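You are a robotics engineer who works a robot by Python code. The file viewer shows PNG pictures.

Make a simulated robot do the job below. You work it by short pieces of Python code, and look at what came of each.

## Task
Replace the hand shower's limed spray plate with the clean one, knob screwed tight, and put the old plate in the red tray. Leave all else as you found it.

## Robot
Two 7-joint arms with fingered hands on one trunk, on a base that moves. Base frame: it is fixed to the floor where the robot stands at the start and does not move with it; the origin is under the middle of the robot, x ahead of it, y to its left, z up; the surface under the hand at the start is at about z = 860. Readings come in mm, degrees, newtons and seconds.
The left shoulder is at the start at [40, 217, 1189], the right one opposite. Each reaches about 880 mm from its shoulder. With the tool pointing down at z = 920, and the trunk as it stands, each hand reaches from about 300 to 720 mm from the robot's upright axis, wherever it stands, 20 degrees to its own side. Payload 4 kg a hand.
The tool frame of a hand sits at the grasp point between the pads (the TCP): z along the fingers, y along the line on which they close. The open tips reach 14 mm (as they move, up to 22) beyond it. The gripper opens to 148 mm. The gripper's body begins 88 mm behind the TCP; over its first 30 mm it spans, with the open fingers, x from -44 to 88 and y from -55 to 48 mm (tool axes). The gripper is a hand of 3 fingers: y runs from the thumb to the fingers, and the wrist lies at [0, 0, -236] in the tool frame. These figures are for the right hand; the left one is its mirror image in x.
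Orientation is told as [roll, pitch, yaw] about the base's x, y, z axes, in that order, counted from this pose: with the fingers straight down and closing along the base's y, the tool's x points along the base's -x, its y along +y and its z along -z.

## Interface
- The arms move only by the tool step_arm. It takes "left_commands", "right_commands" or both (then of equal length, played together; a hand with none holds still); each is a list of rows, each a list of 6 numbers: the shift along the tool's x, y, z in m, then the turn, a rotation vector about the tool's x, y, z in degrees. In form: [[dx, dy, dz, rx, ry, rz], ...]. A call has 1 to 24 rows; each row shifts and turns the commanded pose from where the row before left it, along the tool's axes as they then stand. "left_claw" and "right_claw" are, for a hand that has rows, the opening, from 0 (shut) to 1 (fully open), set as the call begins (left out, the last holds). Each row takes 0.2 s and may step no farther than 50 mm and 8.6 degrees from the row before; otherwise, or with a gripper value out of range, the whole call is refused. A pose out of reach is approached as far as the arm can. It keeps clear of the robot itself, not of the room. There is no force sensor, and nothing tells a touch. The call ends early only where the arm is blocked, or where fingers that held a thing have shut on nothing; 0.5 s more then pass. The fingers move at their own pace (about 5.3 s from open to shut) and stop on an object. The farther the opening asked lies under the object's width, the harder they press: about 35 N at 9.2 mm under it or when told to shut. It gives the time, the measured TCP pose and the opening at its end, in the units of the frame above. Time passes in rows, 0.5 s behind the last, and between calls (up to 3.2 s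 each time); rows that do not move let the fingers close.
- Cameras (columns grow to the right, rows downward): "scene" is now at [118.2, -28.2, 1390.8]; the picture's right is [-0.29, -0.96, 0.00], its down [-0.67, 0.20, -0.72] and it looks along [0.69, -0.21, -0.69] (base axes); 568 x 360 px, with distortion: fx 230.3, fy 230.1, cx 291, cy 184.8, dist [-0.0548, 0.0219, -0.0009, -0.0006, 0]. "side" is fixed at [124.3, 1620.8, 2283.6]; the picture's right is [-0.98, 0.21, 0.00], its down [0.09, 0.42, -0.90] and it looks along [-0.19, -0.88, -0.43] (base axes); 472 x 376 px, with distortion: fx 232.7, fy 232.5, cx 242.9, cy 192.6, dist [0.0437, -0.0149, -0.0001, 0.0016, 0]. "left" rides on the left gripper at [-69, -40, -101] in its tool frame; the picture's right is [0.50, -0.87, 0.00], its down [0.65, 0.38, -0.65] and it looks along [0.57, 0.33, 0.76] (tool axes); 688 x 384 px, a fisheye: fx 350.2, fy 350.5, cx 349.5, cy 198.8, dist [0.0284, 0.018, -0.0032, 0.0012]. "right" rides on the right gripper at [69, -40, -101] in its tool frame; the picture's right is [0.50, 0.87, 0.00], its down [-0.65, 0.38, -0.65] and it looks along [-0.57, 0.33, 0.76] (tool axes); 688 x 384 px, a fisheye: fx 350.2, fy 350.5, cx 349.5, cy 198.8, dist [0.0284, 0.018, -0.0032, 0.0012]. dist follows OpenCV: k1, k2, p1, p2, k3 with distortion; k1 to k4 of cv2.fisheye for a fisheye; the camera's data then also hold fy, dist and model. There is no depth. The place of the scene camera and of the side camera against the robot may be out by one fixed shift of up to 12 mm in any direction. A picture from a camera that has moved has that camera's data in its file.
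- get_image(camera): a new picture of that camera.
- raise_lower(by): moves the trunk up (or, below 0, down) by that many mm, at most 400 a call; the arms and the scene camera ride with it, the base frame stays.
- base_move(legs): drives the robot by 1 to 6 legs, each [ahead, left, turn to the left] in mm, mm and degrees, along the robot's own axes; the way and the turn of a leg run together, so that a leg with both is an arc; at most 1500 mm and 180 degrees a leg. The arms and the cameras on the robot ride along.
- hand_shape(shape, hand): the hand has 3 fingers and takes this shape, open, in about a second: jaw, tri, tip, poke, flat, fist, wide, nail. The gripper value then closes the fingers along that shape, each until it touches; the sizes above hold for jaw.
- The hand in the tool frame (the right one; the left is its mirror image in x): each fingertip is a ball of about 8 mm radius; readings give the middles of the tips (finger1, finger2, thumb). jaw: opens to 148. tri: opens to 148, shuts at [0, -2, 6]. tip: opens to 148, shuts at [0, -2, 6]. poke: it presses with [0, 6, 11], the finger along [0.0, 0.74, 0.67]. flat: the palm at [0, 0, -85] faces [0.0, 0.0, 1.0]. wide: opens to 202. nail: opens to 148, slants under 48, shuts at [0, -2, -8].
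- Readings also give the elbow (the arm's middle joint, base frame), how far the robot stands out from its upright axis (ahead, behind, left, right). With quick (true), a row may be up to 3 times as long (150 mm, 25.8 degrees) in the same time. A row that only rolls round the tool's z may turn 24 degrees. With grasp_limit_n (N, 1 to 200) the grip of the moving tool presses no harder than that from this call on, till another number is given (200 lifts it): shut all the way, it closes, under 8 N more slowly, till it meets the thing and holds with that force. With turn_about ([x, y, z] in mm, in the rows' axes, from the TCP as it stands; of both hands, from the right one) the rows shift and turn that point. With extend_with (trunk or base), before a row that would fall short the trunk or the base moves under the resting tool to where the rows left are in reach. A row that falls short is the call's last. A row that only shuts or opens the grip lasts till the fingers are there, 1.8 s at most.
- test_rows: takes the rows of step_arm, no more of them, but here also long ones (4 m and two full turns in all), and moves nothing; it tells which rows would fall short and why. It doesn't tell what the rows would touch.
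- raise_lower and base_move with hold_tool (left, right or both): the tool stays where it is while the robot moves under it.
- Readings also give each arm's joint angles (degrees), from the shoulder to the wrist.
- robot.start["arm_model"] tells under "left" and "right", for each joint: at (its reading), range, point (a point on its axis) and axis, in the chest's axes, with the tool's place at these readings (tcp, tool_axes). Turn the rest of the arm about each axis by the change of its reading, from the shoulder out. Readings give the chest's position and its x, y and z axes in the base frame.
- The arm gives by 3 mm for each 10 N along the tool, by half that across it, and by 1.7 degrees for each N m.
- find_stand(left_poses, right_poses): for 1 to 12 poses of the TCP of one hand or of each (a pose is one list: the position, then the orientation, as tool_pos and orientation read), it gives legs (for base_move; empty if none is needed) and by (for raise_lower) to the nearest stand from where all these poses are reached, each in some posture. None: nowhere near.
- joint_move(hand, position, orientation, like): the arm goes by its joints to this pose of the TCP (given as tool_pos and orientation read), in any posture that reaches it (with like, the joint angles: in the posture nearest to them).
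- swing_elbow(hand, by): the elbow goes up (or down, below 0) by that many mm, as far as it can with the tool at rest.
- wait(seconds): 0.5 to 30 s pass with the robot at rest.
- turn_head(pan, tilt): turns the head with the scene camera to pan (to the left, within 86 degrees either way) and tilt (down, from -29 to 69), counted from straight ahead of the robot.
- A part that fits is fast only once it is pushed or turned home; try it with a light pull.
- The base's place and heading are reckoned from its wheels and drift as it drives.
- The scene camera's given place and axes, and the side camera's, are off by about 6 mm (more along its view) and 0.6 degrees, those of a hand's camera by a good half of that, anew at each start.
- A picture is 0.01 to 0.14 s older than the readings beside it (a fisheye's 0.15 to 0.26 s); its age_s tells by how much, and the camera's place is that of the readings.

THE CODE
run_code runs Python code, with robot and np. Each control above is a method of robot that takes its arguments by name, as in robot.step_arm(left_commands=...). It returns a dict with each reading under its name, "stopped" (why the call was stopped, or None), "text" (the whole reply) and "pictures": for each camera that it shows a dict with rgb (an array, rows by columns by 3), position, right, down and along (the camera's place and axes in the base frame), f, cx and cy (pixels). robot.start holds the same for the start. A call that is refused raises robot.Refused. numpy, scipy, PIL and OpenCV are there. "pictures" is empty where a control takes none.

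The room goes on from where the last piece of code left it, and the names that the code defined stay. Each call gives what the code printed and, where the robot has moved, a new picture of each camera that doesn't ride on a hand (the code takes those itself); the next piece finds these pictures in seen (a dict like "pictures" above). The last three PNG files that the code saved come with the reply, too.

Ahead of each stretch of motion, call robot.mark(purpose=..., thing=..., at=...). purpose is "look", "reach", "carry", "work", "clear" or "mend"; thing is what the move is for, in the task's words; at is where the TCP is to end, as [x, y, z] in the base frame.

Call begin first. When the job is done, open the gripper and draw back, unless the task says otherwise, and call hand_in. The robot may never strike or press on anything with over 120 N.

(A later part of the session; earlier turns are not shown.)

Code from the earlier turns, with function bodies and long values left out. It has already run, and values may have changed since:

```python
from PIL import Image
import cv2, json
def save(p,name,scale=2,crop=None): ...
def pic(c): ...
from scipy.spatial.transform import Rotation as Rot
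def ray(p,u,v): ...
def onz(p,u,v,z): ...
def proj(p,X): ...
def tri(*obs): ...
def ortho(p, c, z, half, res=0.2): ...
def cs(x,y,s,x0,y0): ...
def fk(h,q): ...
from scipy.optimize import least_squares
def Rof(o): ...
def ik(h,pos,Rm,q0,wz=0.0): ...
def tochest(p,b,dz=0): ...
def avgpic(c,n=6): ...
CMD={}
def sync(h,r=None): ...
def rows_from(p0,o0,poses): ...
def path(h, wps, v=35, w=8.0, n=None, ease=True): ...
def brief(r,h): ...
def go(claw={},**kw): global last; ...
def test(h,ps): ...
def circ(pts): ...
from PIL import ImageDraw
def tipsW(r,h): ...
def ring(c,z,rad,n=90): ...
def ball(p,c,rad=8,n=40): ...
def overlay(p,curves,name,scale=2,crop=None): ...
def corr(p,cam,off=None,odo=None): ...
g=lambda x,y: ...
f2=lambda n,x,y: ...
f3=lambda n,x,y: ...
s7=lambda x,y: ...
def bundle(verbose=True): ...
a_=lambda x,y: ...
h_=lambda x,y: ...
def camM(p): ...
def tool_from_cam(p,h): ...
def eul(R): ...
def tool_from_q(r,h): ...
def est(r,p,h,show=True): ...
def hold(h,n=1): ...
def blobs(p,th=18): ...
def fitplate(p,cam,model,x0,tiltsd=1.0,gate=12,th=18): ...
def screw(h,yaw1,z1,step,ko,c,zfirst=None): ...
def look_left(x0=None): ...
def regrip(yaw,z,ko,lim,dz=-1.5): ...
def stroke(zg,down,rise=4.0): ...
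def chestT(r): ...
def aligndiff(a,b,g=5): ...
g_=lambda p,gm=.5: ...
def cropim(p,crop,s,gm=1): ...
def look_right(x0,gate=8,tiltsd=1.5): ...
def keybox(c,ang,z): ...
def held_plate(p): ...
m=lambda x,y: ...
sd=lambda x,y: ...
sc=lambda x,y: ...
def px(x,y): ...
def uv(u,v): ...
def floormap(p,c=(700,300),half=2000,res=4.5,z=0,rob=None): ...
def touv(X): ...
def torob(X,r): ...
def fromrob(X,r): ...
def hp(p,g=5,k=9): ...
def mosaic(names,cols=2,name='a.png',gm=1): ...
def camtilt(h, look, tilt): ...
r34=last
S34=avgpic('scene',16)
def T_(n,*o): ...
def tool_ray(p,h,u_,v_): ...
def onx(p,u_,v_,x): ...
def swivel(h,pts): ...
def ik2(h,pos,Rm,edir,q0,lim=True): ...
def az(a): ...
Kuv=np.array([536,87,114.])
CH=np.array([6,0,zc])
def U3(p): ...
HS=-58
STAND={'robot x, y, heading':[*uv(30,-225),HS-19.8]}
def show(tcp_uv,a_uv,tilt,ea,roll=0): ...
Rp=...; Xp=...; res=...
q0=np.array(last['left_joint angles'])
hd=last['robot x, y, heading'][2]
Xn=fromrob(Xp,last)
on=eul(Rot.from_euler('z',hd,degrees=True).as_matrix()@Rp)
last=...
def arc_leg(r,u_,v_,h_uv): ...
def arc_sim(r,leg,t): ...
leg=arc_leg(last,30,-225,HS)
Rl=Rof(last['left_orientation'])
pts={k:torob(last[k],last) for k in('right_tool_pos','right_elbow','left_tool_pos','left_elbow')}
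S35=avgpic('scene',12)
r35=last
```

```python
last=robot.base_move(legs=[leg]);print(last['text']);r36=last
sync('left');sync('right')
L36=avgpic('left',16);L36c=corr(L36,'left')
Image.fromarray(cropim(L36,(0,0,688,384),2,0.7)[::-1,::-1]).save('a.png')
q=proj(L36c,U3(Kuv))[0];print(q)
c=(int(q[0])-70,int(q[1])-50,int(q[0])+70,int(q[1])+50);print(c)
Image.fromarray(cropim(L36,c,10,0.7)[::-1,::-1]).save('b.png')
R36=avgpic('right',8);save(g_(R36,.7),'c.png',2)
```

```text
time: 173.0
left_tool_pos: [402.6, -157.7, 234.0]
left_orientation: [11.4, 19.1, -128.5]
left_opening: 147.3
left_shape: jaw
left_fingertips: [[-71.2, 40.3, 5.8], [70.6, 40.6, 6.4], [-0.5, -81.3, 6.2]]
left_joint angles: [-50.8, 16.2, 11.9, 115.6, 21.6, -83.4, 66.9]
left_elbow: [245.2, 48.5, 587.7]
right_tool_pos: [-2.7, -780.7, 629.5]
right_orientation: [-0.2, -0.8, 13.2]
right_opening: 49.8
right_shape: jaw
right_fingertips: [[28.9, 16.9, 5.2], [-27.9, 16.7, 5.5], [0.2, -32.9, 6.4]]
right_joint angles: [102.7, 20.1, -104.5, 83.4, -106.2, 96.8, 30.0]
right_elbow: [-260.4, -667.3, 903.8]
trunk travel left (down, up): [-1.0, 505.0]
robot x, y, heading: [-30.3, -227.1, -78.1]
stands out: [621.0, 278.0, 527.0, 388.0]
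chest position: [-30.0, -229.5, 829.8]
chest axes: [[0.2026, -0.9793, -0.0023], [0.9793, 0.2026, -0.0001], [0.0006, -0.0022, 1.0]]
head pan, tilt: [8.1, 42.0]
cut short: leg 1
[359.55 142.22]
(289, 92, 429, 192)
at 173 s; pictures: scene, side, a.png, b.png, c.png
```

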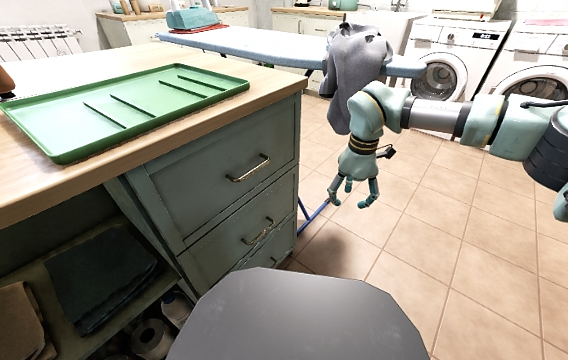

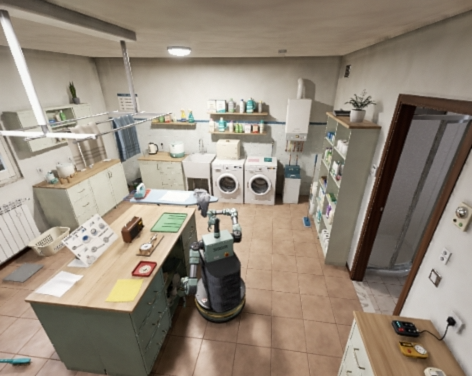

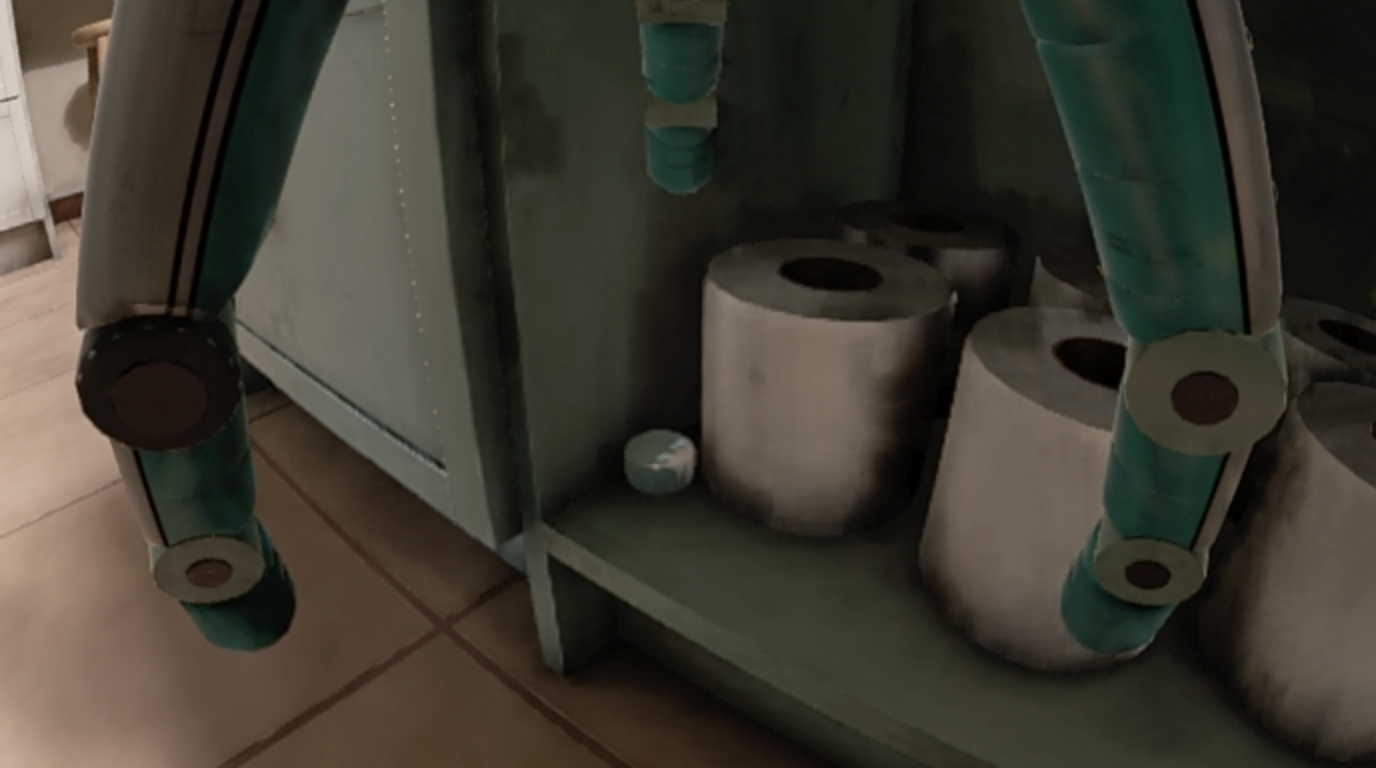

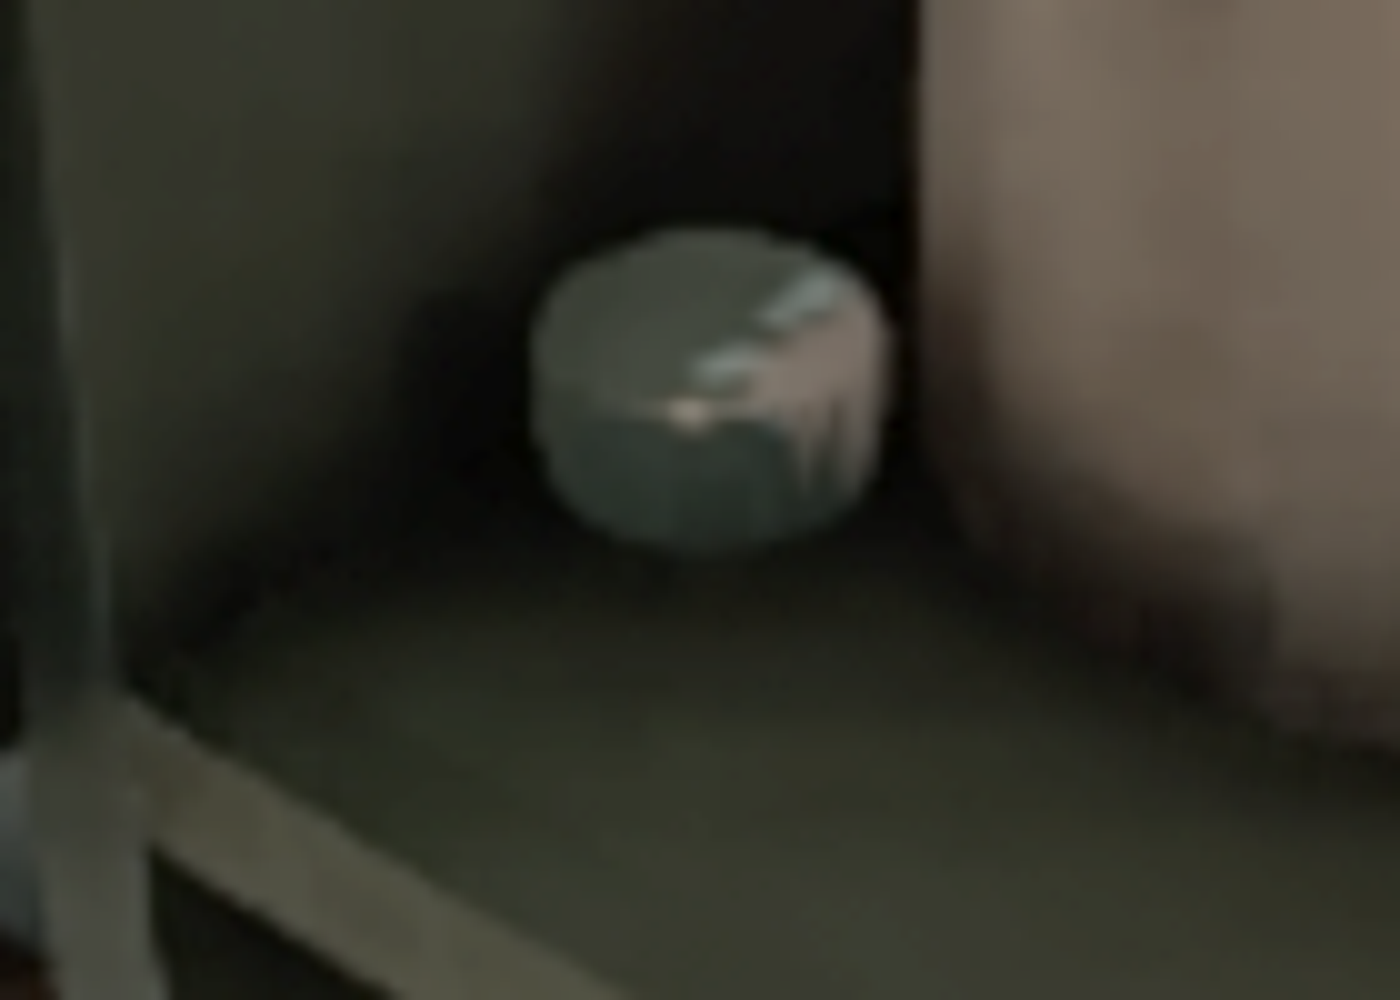

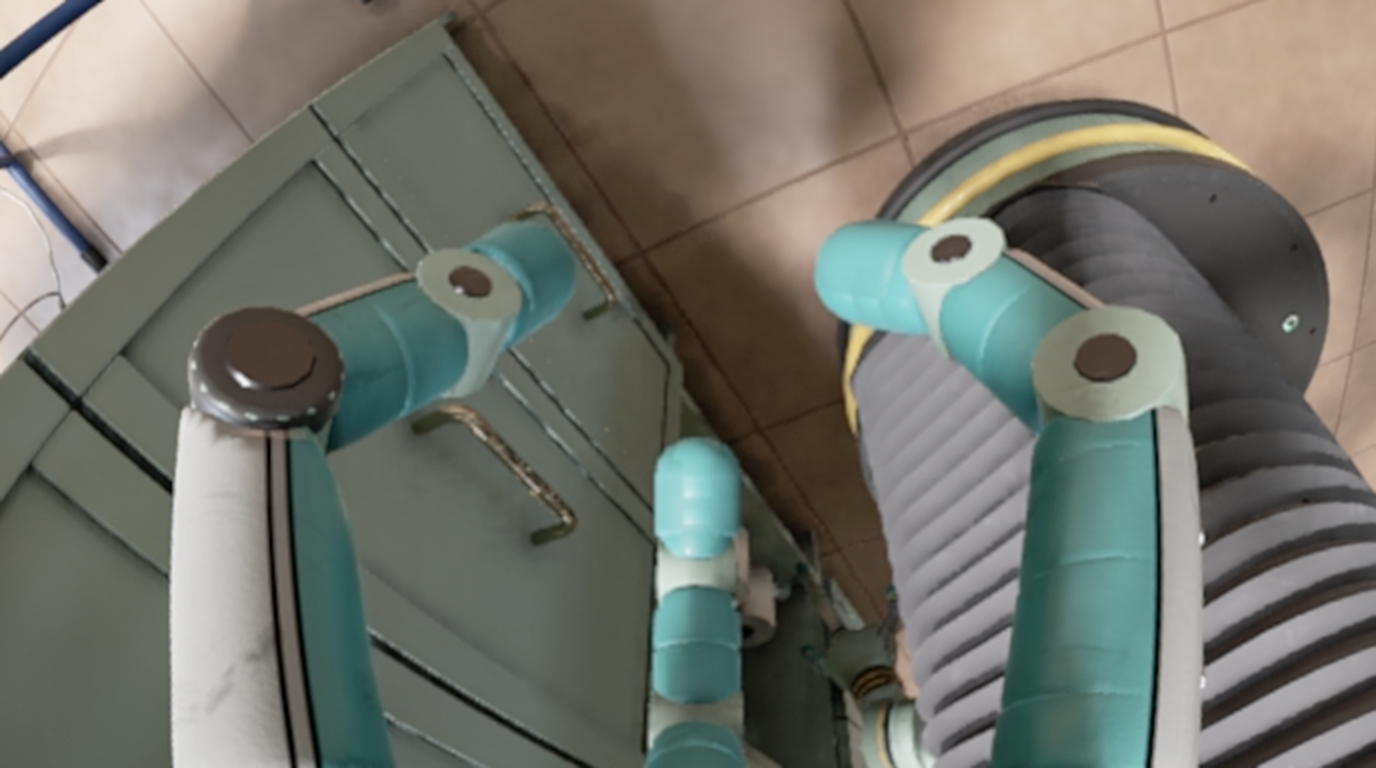

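```python
L36=avgpic('left',40);L36c=corr(L36,'left')
fa=lambda X,Y:(688-X/2-.5,384-Y/2-.5)
fb=lambda X,Y:(429-X/10-.5,192-Y/10-.5)
print('cam',touv(L36c['position']))
foot=touv(onz(L36c,*fa(564,675),0));print('foot',foot,touv(onz(L36c,*fa(545,662),0)))
for z in (90,95,100,105,110):
    print(z,'edge',touv(onz(L36c,*fb(125,692),z)).round(1),touv(onz(L36c,*fb(630,1000),z)).round(1),touv(onz(L36c,*fa(1000,768),z)).round(1),'knob front',touv(onz(L36c,*fb(705,552),z)).round(1),
      'w',np.linalg.norm(onz(L36c,*fb(530,360),z+12)-onz(L36c,*fb(890,360),z+12)).round(1))
print('tiles',[touv(onz(L36c,*fa(*q),0)).round() for q in ((443,625),(225,765),(255,440),(600,765),(515,578))])
def enh(p,crop,s,gain=2.5,gm=0.7,flip=True):
    a=np.clip(p['rgb'].astype(float)/255*gain,0,1)**gm*255
    im=Image.fromarray(a.astype(np.uint8)).crop(crop);im=np.array(im.resize((im.width*s,im.height*s),Image.BICUBIC))
    return im[::-1,::-1].copy() if flip else im
Image.fromarray(enh(L36,(190,30,470,290),5)).save('a.png')
Image.fromarray(enh(R36,(350,255,460,384),9,1.6,flip=False)).save('b.png')
```

```text
cam [348.49 -81.36 296.69]
foot [490.67 113.97   0.  ] [489.89 128.04   0.  ]
90 edge [502.5 128.1  90. ] [503.1  65.2  90. ] [506.  -90.5  90. ] knob front [554.4 101.5  90. ] w 35.9
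95 edge [498.7 123.1  95. ] [499.3  61.6  95. ] [502.2 -90.3  95. ] knob front [549.4  97.1  95. ] w 35.0
100 edge [495. 118. 100.] [495.6  58.1 100. ] [498.4 -90.1 100. ] knob front [544.5  92.6 100. ] w 34.1
105 edge [491.3 112.9 105. ] [491.9  54.5 105. ] [494.6 -89.9 105. ] knob front [539.5  88.2 105. ] w 33.2
110 edge [487.6 107.9 110. ] [488.1  51.  110. ] [490.7 -89.6 110. ] knob front [534.5  83.8 110. ] w 32.2
tiles [array([467., 191.,   0.]), array([323., 189.,   0.]), array([463., 491.,   0.]), array([464.,  61.,   0.]), array([522., 191.,   0.])]
at 173 s; pictures: a.png, b.png
```

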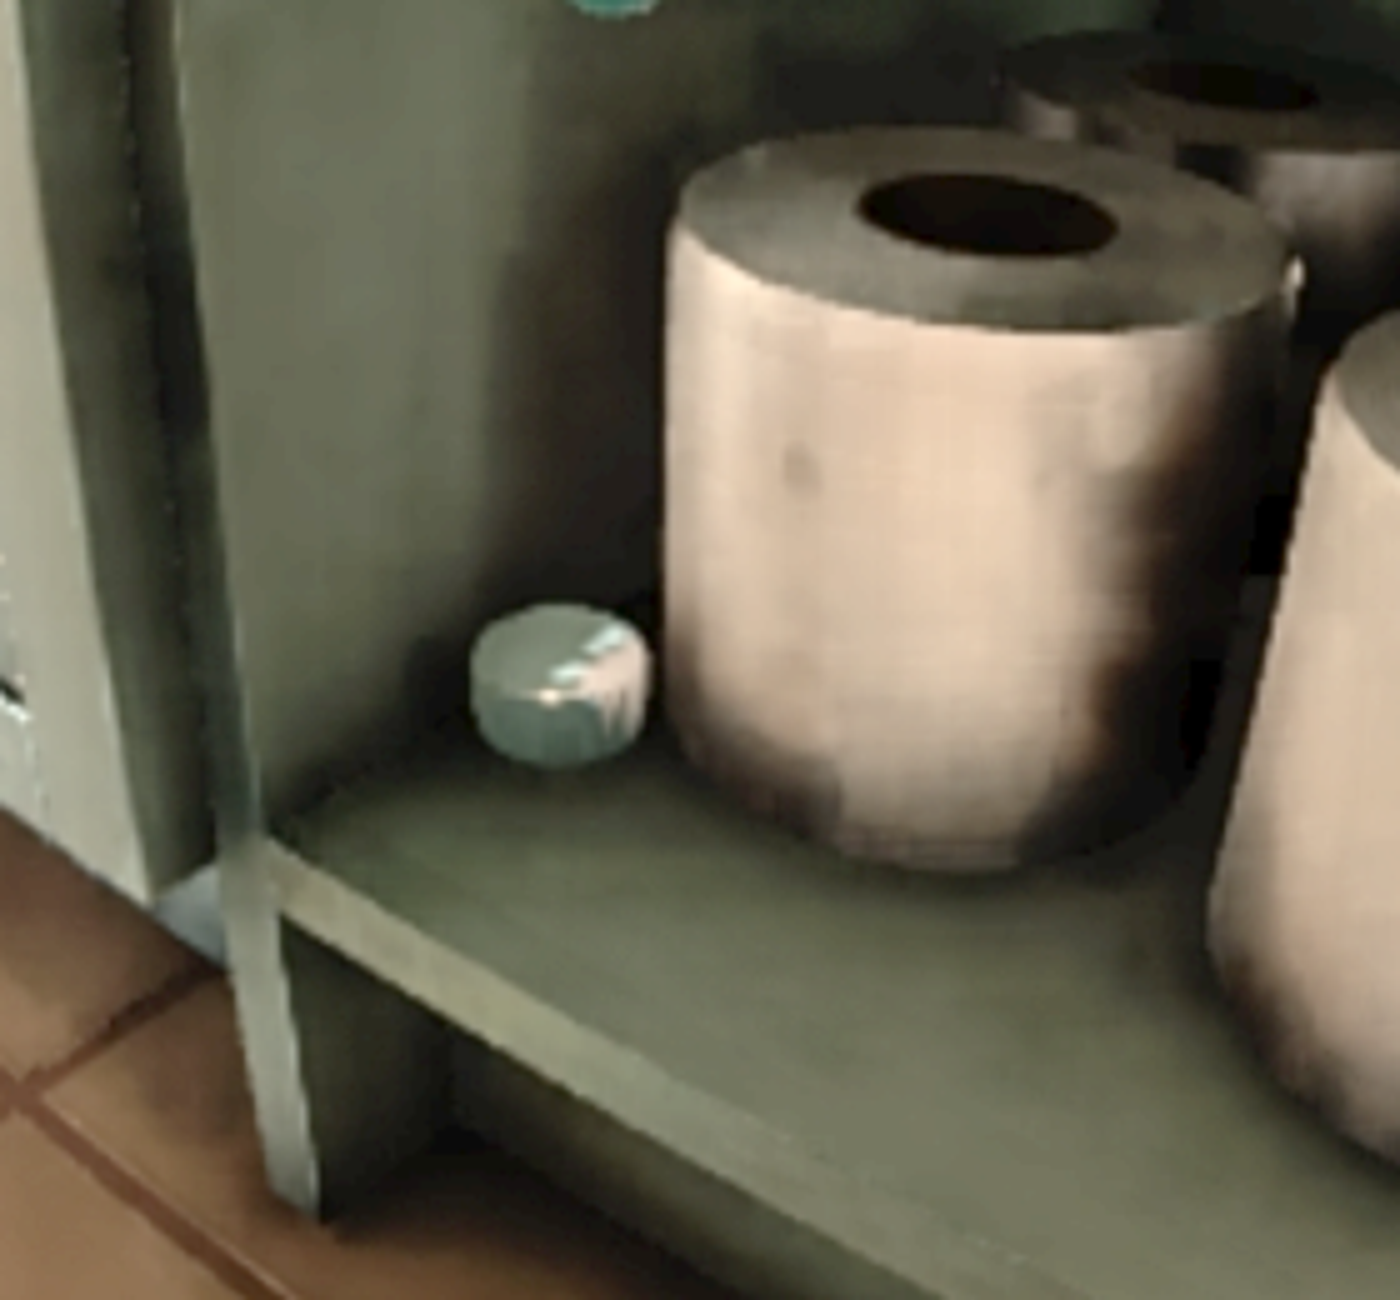

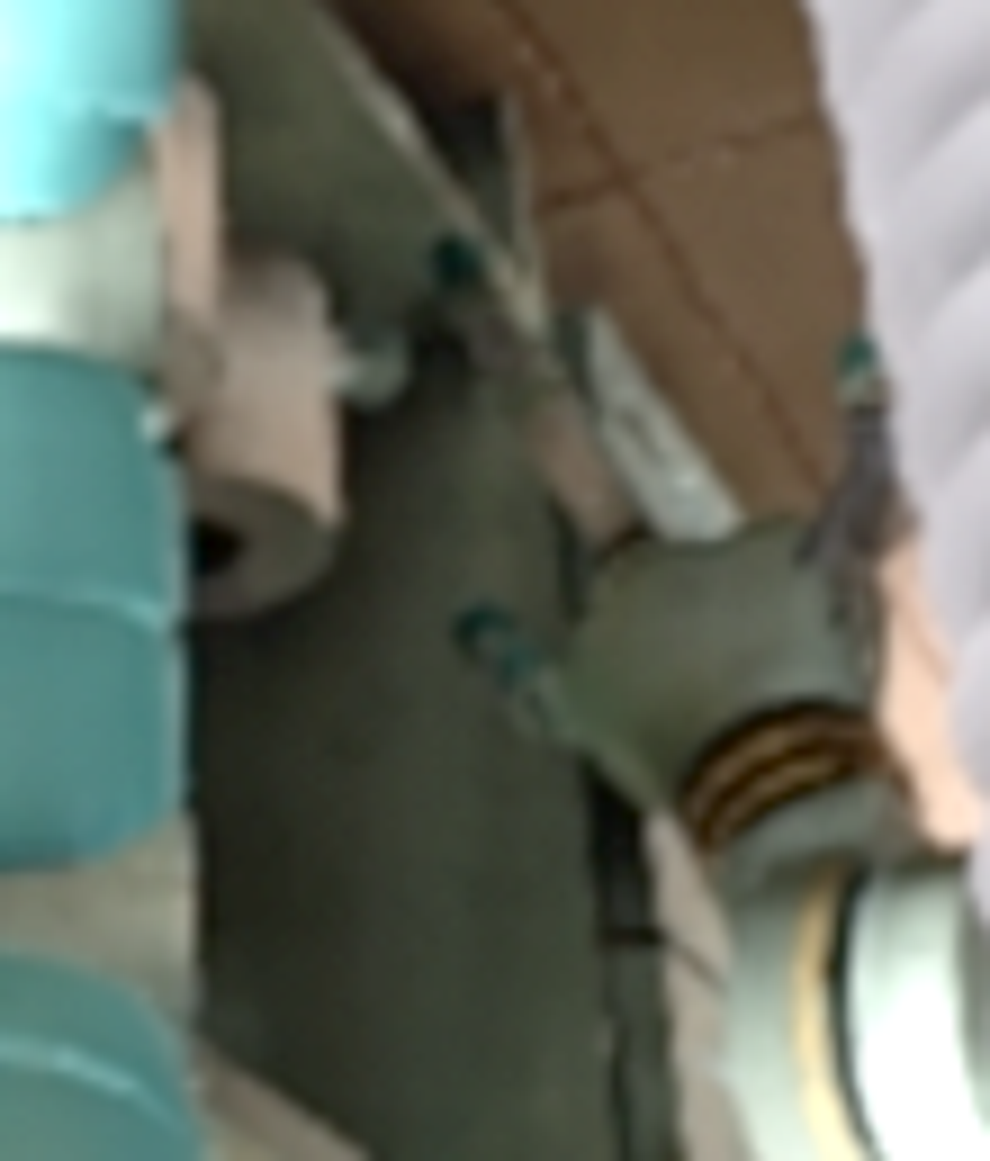

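```python
fe=lambda X,Y:(470-X/5-.5,290-Y/5-.5)
ZS=104.
def circ3(c,r,z,n=240):
    t=np.linspace(0,2*np.pi,n);return np.array([U3([c[0]+r*np.cos(a),c[1]+r*np.sin(a),z]) for a in t])
def d2curve(q,pts):
    a=q[:-1];b=q[1:];out=[]
    for p_ in pts:
        t=np.clip(((p_-a)*(b-a)).sum(1)/np.maximum(((b-a)**2).sum(1),1e-12),0,1);out.append(np.linalg.norm(a+(b-a)*t[:,None]-p_,axis=1).min())
    return np.array(out)
top=np.array([fe(*q) for q in[(680,205),(710,160),(800,133),(950,128),(1100,147),(1230,195),(1285,255),(1220,310),(1050,330),(900,312),(780,280),(700,240)]])
bot=np.array([fe(*q) for q in[(680,760),(760,822),(850,858),(950,872),(1050,860),(1150,815)]])
hole=np.array([fe(*q) for q in[(858,205),(900,177),(1000,175),(1090,200),(1117,228),(1050,255),(950,250),(880,228)]])
def f(x): return np.r_[d2curve(proj(L36c,circ3(x[:2],x[2]-1.5,x[3])),top),d2curve(proj(L36c,circ3(x[:2],x[2]-1,ZS)),bot),d2curve(proj(L36c,circ3(x[:2],x[4],x[3])),hole)]
s=least_squares(f,[597,45,53,202,20]);print('roll1',s.x,np.abs(s.fun).max());ROLL1=s.x
top2=np.array([fa(*q) for q in[(968,338),(990,313),(1060,308),(1000,380),(1060,412),(1110,430)]]);bot2=np.array([fa(*q) for q in[(922,575),(950,625),(1000,657),(1060,670),(1130,657)]])
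s=least_squares(lambda x:np.r_[d2curve(proj(L36c,circ3(x[:2],ROLL1[2]-1.5,ROLL1[3])),top2),d2curve(proj(L36c,circ3(x[:2],ROLL1[2]-1,ZS)),bot2)],[584,-73]);print('roll2',s.x,np.abs(s.fun).max());ROLL2=s.x
def knob_pts(c,z0,R_,hs,hd_):
    P_=[circ3(c,R_,z0,48),circ3(c,R_,z0+hs,48)]+[circ3(c,R_*np.cos(a),z0+hs+hd_*np.sin(a),48) for a in np.radians([15,30,45,60,75,89])]
    return np.vstack(P_)
def hull(q):
    h_=cv2.convexHull(q.astype(np.float32),returnPoints=False)[:,0];return q[np.r_[h_,h_[0]]]
ko=np.array([fb(*q) for q in[(531,360),(555,295),(610,252),(710,227),(800,246),(860,285),(888,345),(880,450),(840,508),(780,540),(705,553),(630,538),(570,500),(535,430)]])
ke=np.array([fb(*q) for q in[(690,428),(620,420),(770,420)]])
s=least_squares(lambda x:np.r_[d2curve(hull(proj(L36c,knob_pts(x[:2],ZS,x[2],x[3],x[4]))),ko),d2curve(proj(L36c,circ3(x[:2],x[2],ZS+x[3])),ke)],[552,99,16,14,4],diff_step=1e-4);print('knob',s.x,np.abs(s.fun).max());KN=s.x
# wrist size
out=[]
for p,r_,h in((S35,r35,'right'),(S34,r34,'right'),(S34,r34,'left')):
    W=np.array(r_[h+'_tool_pos'])+Rof(r_[h+'_orientation'])@[0,0,-236];pc=corr(p,'scene');n=W-pc['position'];n/=np.linalg.norm(n)
    e1=np.cross(n,[0,0,1]);e1/=np.linalg.norm(e1);e2=np.cross(n,e1);q0=proj(pc,W)[0];c=(int(q0[0])-45,int(q0[1])-45,int(q0[0])+55,int(q0[1])+105)
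    im=Image.fromarray(cropim(p,c,5));dr=ImageDraw.Draw(im)
    for R_ in(50,60,70):
        q=proj(pc,[W+R_*(e1*np.cos(a)+e2*np.sin(a)) for a in np.linspace(0,6.29,50)]);dr.line([((a+.5-c[0])*5,(b+.5-c[1])*5) for a,b in q],fill=(255,0,0))
    out.append(np.array(im))
Image.fromarray(np.hstack(out)).save('a.png')
print('drawer corner',[touv(onz(L36c,*fe(150,900),z)).round() for z in(90,100,110)])
```

```text
roll1 [602.29  46.53  52.84 203.16  21.94] 1.4819374833536025
roll2 [591.71 -73.14] 1.3366821573427679
knob [553.28  99.74  16.28  13.16   4.43] 0.5411007903999722
drawer corner [array([476., 130.,  90.]), array([470., 120., 100.]), array([463., 110., 110.])]
at 173 s; pictures: a.png
```

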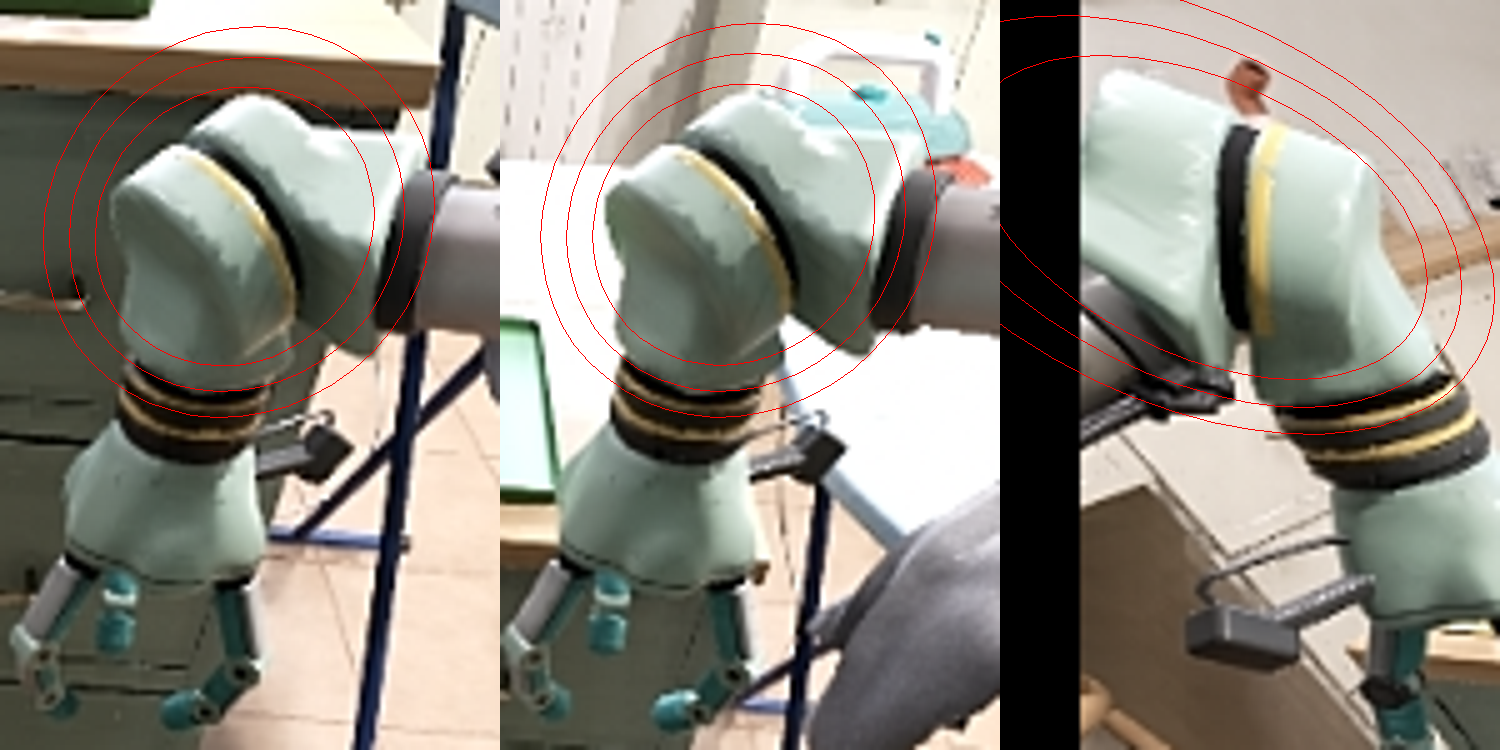

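```python
Muv=np.array([[*touv(np.array([1.,0,0]))],[*touv(np.array([0,1.,0]))],[0,0,1.]]).T  # base->uv
ENV=dict(zs=104.,wall=114.,front=490.5,r1=np.array([602.3,46.5]),r2=np.array([591.7,-73.1]),rr=53.,rt=203.5)
def sdbox(P_,lo,hi):
    d=np.maximum(np.array(lo)-P_,P_-np.array(hi));return np.linalg.norm(np.maximum(d,0),axis=1)+np.minimum(d.max(1),0)
def sdcyl(P_,c,r,z0,z1):
    d=np.c_[np.linalg.norm(P_[:,:2]-c,axis=1)-r,np.maximum(z0-P_[:,2],P_[:,2]-z1)];return np.linalg.norm(np.maximum(d,0),axis=1)+np.minimum(d.max(1),0)
def env(P_):
    E=ENV;Q=P_.copy();Q[:,1]-=0.016*(P_[:,0]-491);Q[:,0]+=0.016*(P_[:,1]-114)
    return dict(shelf=sdbox(Q,[E['front']+1,-360,E['zs']-18],[850,120,E['zs']]),wall=sdbox(Q,[E['front'],E['wall'],0],[850,560,840]),drawer=sdbox(Q,[E['front']-22,E['wall']+5,95],[500,560,840]),
      upper=sdbox(Q,[505,-360,440],[850,120,480]),top=sdbox(Q,[455,-820,830],[1240,570,870]),r1=sdcyl(P_,E['r1'],E['rr'],0,E['rt']),r2=sdcyl(P_,E['r2'],E['rr'],0,E['rt']))
def chain(op):
    rt=(op+15.7)/2;xs=[7.85,20.5,30.4,35.2,81.5]
    return np.array([[38,-90],[np.interp(rt,xs,[38,49.5,57,60,66]),np.interp(rt,xs,[-43,-45,-47,-47.5,-51])],[np.interp(rt,xs,[17.5,29.7,39.4,43.2,78]),-17.5],[rt,6]])
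def body(pos,Rm,op,elbow=None):
    out={};ch=chain(op)
    for nm,a in(('far',30),('f150',150),('thumb',270)):
        e=az(a);J=np.array([e*r+[0,0,z] for r,z in ch])
        for k,(ln,rad) in enumerate((('prox',10),('mid',8.7),('dist',8))):
            out[nm+'_'+ln]=(np.linspace(J[k],J[k+1],10),rad)
        out[nm+'_palm']=(np.linspace(e*33+[0,0,-101],e*22+[0,0,-130],5),17)
    out['palm']=(np.array([az(a)*26+[0,0,-97] for a in range(0,360,20)]),12)
    out['neck']=(np.linspace([0,0,-135],[0,0,-200],6),35);out['wrist']=(np.array([[0,0,-236.]]),50)
    out['cam']=(np.array([[-72+s*10,-42-s*17,-110] for s in(-1,0,1)]),18)
    res={k:((pos+P_@Rm.T)@Muv.T,r) for k,(P_,r) in out.items()}
    if elbow is not None: res['forearm']=(np.linspace(res['wrist'][0][0],Muv@elbow,12),52)
    return res
def clear(pos,Rm,op,elbow=None,n=4):
    L=[]
    for k,(P_,r) in body(pos,Rm,op,elbow).items():
        for o,d in env(P_).items(): L.append((round(float(d.min()-r),1),k,o))
    return sorted(L)[:n]
def Rhand(fdir,tdir,tilt):
    # far finger toward uv azimuth fdir, tool tilted by tilt toward uv azimuth tdir
    a=np.radians(tdir-19.8);ax=np.array([np.sin(a),-np.cos(a),0])
    return Rot.from_rotvec(ax*np.radians(tilt)).as_matrix()@Rof([0,0,fdir-19.8-150])
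FT=np.array([70.6,40.6,6.2])
Rc_,pc_=chestT(last)
def elbow_for(pos,Rm,ea=178):
    q,e=ik2('left',Rc_.T@(pos-pc_),Rc_.T@Rm,az(ea),np.array(last['left_joint angles']));return pc_+Rc_@fk('left',q)[2][3],q,e
for fdir,tdir,tilt in((40,40,22),(45,10,15),(50,10,15),(50,0,12),(45,0,20),(40,10,20),(55,10,12)):
    Rm=Rhand(fdir,tdir,tilt)
    for tip in([559,103,126],[540,88,126],[519,53,126]):
        pos=U3(tip)-Rm@FT;el,q,e=elbow_for(pos,Rm)
        print((fdir,tdir,tilt),tip,q.round(),round(e,1),clear(pos,Rm,147,el,5))
for fdir,tdir,tilt in((60,30,5),(50,30,5),(55,20,4),(60,0,0)):
    Rm=Rhand(fdir,tdir,tilt)
    for c in([514,48],[516,58]):
        pos=U3([*c,104+16]);el,q,e=elbow_for(pos,Rm)
        print((fdir,tdir,tilt),c,q.round(),round(e,1),clear(pos,Rm,45,el,8)[3:])
```

```text
(40, 40, 22) [559, 103, 126] [-36.  21.  12.  72.  16. -49.  50.] 0.0 [(-16.6, 'f150_dist', 'shelf'), (-9.8, 'f150_mid', 'shelf'), (4.3, 'far_dist', 'wall'), (9.7, 'far_mid', 'r1'), (9.9, 'far_dist', 'r1')]
(40, 40, 22) [540, 88, 126] [-36.  19.  11.  75.  13. -51.  54.] 0.0 [(-9.9, 'f150_dist', 'shelf'), (-6.1, 'f150_mid', 'shelf'), (13.6, 'far_dist', 'r1'), (14.2, 'far_dist', 'shelf'), (17.1, 'far_mid', 'r1')]
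(40, 40, 22) [519, 53, 126] [-36.  16.   9.  79.  10. -57.  59.] 0.0 [(9.6, 'f150_dist', 'shelf'), (14.2, 'far_dist', 'shelf'), (15.5, 'f150_mid', 'shelf'), (22.4, 'far_dist', 'r1'), (30.6, 'far_mid', 'r1')]
(45, 10, 15) [559, 103, 126] [-41.  23.  16.  74.  34. -39.  37.] 0.0 [(-1.2, 'f150_dist', 'shelf'), (4.2, 'far_dist', 'wall'), (6.9, 'far_mid', 'wall'), (10.0, 'far_dist', 'r1'), (12.1, 'far_mid', 'r1')]
(45, 10, 15) [540, 88, 126] [-41.  21.  15.  78.  30. -41.  42.] 0.0 [(-1.2, 'f150_dist', 'shelf'), (13.6, 'far_dist', 'r1'), (14.2, 'far_dist', 'shelf'), (18.3, 'far_mid', 'r1'), (18.9, 'far_dist', 'wall')]
(45, 10, 15) [519, 53, 126] [-41.  18.  12.  83.  23. -46.  50.] 0.0 [(4.0, 'f150_dist', 'shelf'), (14.2, 'far_dist', 'shelf'), (22.4, 'far_dist', 'r1'), (25.1, 'f150_mid', 'shelf'), (29.8, 'far_mid', 'r1')]
(50, 10, 15) [559, 103, 126] [-40.  23.  16.  74.  34. -40.  42.] 0.0 [(1.7, 'f150_dist', 'shelf'), (4.2, 'far_dist', 'wall'), (5.8, 'f150_dist', 'r2'), (7.1, 'far_mid', 'wall'), (9.9, 'far_dist', 'r1')]
(50, 10, 15) [540, 88, 126] [-41.  21.  15.  78.  30. -42.  47.] 0.0 [(1.7, 'f150_dist', 'shelf'), (13.6, 'far_dist', 'r1'), (14.2, 'far_dist', 'shelf'), (16.6, 'f150_dist', 'r2'), (18.0, 'far_mid', 'r1')]
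(50, 10, 15) [519, 53, 126] [-40.  18.  12.  83.  24. -47.  55.] 0.0 [(1.7, 'f150_dist', 'shelf'), (14.2, 'far_dist', 'shelf'), (22.3, 'far_dist', 'r1'), (24.0, 'f150_mid', 'shelf'), (29.6, 'far_mid', 'r1')]
(50, 0, 12) [559, 103, 126] [-41.  24.  17.  74.  44. -41.  35.] 0.0 [(4.2, 'far_dist', 'wall'), (6.1, 'far_mid', 'wall'), (6.5, 'f150_dist', 'r2'), (9.1, 'f150_dist', 'shelf'), (10.0, 'far_dist', 'r1')]
(50, 0, 12) [540, 88, 126] [-42.  22.  16.  78.  39. -42.  40.] 0.0 [(9.1, 'f150_dist', 'shelf'), (13.6, 'far_dist', 'r1'), (14.2, 'far_dist', 'shelf'), (17.5, 'far_mid', 'r1'), (17.6, 'f150_dist', 'r2')]
(50, 0, 12) [519, 53, 126] [-41.  19.  14.  83.  33. -47.  49.] 0.0 [(9.1, 'f150_dist', 'shelf'), (14.2, 'far_dist', 'shelf'), (22.3, 'far_dist', 'r1'), (28.5, 'far_mid', 'r1'), (31.5, 'f150_mid', 'shelf')]
(45, 0, 20) [559, 103, 126] [-42.  21.  15.  72.  27. -29.  38.] 0.0 [(1.7, 'f150_dist', 'shelf'), (4.2, 'far_dist', 'wall'), (5.8, 'far_mid', 'wall'), (10.0, 'far_dist', 'r1'), (12.6, 'far_prox', 'wall')]
(45, 0, 20) [540, 88, 126] [-42.  19.  14.  76.  21. -31.  44.] 0.0 [(1.7, 'f150_dist', 'shelf'), (13.6, 'far_dist', 'r1'), (14.2, 'far_dist', 'shelf'), (18.9, 'far_dist', 'wall'), (20.5, 'far_mid', 'wall')]
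(45, 0, 20) [519, 53, 126] [-42.  16.  12.  81.  14. -36.  53.] 0.0 [(5.8, 'f150_dist', 'shelf'), (14.2, 'far_dist', 'shelf'), (22.4, 'far_dist', 'r1'), (27.9, 'f150_mid', 'shelf'), (31.8, 'far_mid', 'r1')]
(40, 10, 20) [559, 103, 126] [-41.  21.  14.  72.  21. -32.  39.] 0.0 [(-9.9, 'f150_dist', 'shelf'), (4.2, 'far_dist', 'wall'), (7.0, 'far_mid', 'wall'), (10.0, 'far_dist', 'r1'), (11.5, 'f150_mid', 'shelf')]
(40, 10, 20) [540, 88, 126] [-41.  19.  13.  76.  16. -35.  44.] 0.0 [(-9.9, 'f150_dist', 'shelf'), (12.4, 'f150_mid', 'shelf'), (13.6, 'far_dist', 'r1'), (14.2, 'far_dist', 'shelf'), (18.9, 'far_dist', 'wall')]
(40, 10, 20) [519, 53, 126] [-41.  16.  11.  80.  11. -40.  52.] 0.0 [(11.4, 'f150_dist', 'shelf'), (14.2, 'far_dist', 'shelf'), (22.4, 'far_dist', 'r1'), (25.7, 'f150_mid', 'shelf'), (31.9, 'far_mid', 'r1')]
(55, 10, 12) [559, 103, 126] [-39.  24.  17.  74.  41. -44.  44.] 0.0 [(-4.4, 'f150_dist', 'r2'), (1.3, 'f150_mid', 'r2'), (4.2, 'far_dist', 'wall'), (6.6, 'f150_dist', 'shelf'), (7.1, 'far_mid', 'wall')]
(55, 10, 12) [540, 88, 126] [-40.  22.  16.  78.  37. -46.  49.] 0.0 [(5.3, 'f150_dist', 'r2'), (6.6, 'f150_dist', 'shelf'), (11.2, 'f150_mid', 'r2'), (13.6, 'far_dist', 'r1'), (14.2, 'far_dist', 'shelf')]
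(55, 10, 12) [519, 53, 126] [-39.  20.  13.  83.  31. -50.  57.] 0.0 [(6.6, 'f150_dist', 'shelf'), (14.2, 'far_dist', 'shelf'), (22.3, 'far_dist', 'r1'), (24.1, 'f150_dist', 'r2'), (28.2, 'far_mid', 'r1')]
(60, 30, 5) [514, 48] [-37.  28.  17.  70.  55. -52.  42.] 0.0 [(9.5, 'far_prox', 'wall'), (10.8, 'far_mid', 'wall'), (10.8, 'palm', 'r1'), (12.0, 'forearm', 'upper'), (15.5, 'f150_dist', 'r1')]
(60, 30, 5) [516, 58] [-38.  28.  18.  68.  56. -51.  40.] 0.0 [(2.0, 'f150_dist', 'shelf'), (4.3, 'far_dist', 'shelf'), (8.3, 'forearm', 'drawer'), (9.1, 'palm', 'r1'), (9.9, 'f150_mid', 'r1')]
(50, 30, 5) [514, 48] [-37.  28.  17.  70.  55. -52.  32.] 0.0 [(7.0, 'far_prox', 'r1'), (8.3, 'far_mid', 'r1'), (10.3, 'far_dist', 'r1'), (10.4, 'palm', 'r1'), (12.0, 'forearm', 'upper')]
(50, 30, 5) [516, 58] [-38.  28.  18.  68.  56. -51.  30.] 0.0 [(5.4, 'far_prox', 'wall'), (6.7, 'far_mid', 'wall'), (8.3, 'forearm', 'drawer'), (9.2, 'palm', 'r1'), (10.3, 'forearm', 'wall')]
(55, 20, 4) [514, 48] [-37.  28.  18.  69.  57. -51.  35.] 0.0 [(9.7, 'palm', 'r1'), (10.2, 'forearm', 'upper'), (11.3, 'far_prox', 'wall'), (12.2, 'far_prox', 'r1'), (12.2, 'forearm', 'drawer')]
(55, 20, 4) [516, 58] [-38.  28.  18.  67.  59. -50.  32.] 0.0 [(2.6, 'far_mid', 'wall'), (3.7, 'far_dist', 'shelf'), (4.3, 'forearm', 'drawer'), (5.7, 'forearm', 'wall'), (8.5, 'forearm', 'upper')]
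(60, 0, 0) [514, 48] [-36.  30.  18.  66.  65. -54.  35.] 0.0 [(4.5, 'palm', 'r1'), (5.3, 'thumb_dist', 'shelf'), (6.0, 'forearm', 'drawer'), (6.5, 'forearm', 'wall'), (7.5, 'far_prox', 'wall')]
(60, 0, 0) [516, 58] [-36.  30.  18.  64.  66. -54.  33.] 0.0 [(-1.5, 'forearm', 'drawer'), (-1.2, 'far_mid', 'wall'), (2.0, 'f150_dist', 'shelf'), (2.0, 'far_dist', 'shelf'), (3.6, 'palm', 'r1')]
at 173 s; pictures: none, as the robot has not moved
```

```python
Rd=Rhand(48,5,11);od=eul(Rd);print(od,CMD['left'])
P1=U3([553,96,144])-Rd@FT
ps=path('left',[(P1,od)],v=20,w=4)
def checkpath(ps,op):
    w=[]
    for p_,o_ in ps:
        el,q,e=elbow_for(p_,Rof(o_));w.append(clear(p_,Rof(o_),op,el,1)[0])
    print(w);return min(w)[0]
assert checkpath(ps,147)>7
test('left',ps)
robot.mark(purpose='mend',thing='knob',at=[float(x) for x in P1])
r=go(left=ps);r37=r
print(touv(r['left_elbow']))
L37=avgpic('left',30);L37c=corr(L37,'left')
Image.fromarray(enh(L37,(0,0,688,384),2,1.5)).save('a.png')
q=proj(L37c,U3([553,100,113]))[0];c37=(int(q[0])-60,min(int(q[1])-40,284),int(q[0])+60,min(int(q[1])-40,284)+100);print(q,c37)
Image.fromarray(enh(L37,c37,10,1.8)).save('b.png')
R37=avgpic('right',16);Image.fromarray(enh(R37,(350,255,460,384),9,1.6,flip=False)).save('c.png')
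```

```text
[  10.53    3.2  -121.51] (array([ 402.6, -157.7,  234. ]), array([  11.4,   19.1, -128.5]))
[(62.8, 'far_dist', 'r1'), (45.6, 'far_dist', 'r1'), (30.6, 'far_dist', 'r1'), (20.8, 'far_dist', 'r1'), (15.2, 'far_dist', 'r1'), (11.3, 'far_dist', 'r1'), (9.0, 'far_dist', 'r1'), (8.6, 'far_dist', 'r1')]
every row is in reach
left fingertips at the last pose, as now bent (base frame): [[480.0, -218.0, 137.0], [554.0, -98.0, 145.0], [415.0, -93.0, 119.0]]
left t 175.2 pos [482.2, -137.0, 139.7] ori [10.6, 3.1, -121.4] open 147.3 | cmd [ 481.12 -135.72  138.74] [  10.53    3.2  -121.51] | stopped None
   tips [[-71.2, 40.3, 5.8], [70.6, 40.6, 6.4], [-0.5, -81.3, 6.2]] q [-45.5, 30.7, 8.9, 80.8, 40.5, -40.8, 49.2] chest [-30.1, -227.6, 830.1]
[311.44 125.27 593.8 ]
[360.63 248.02] (300, 208, 420, 308)
at 175 s; pictures: scene, side, a.png, b.png, c.png
```

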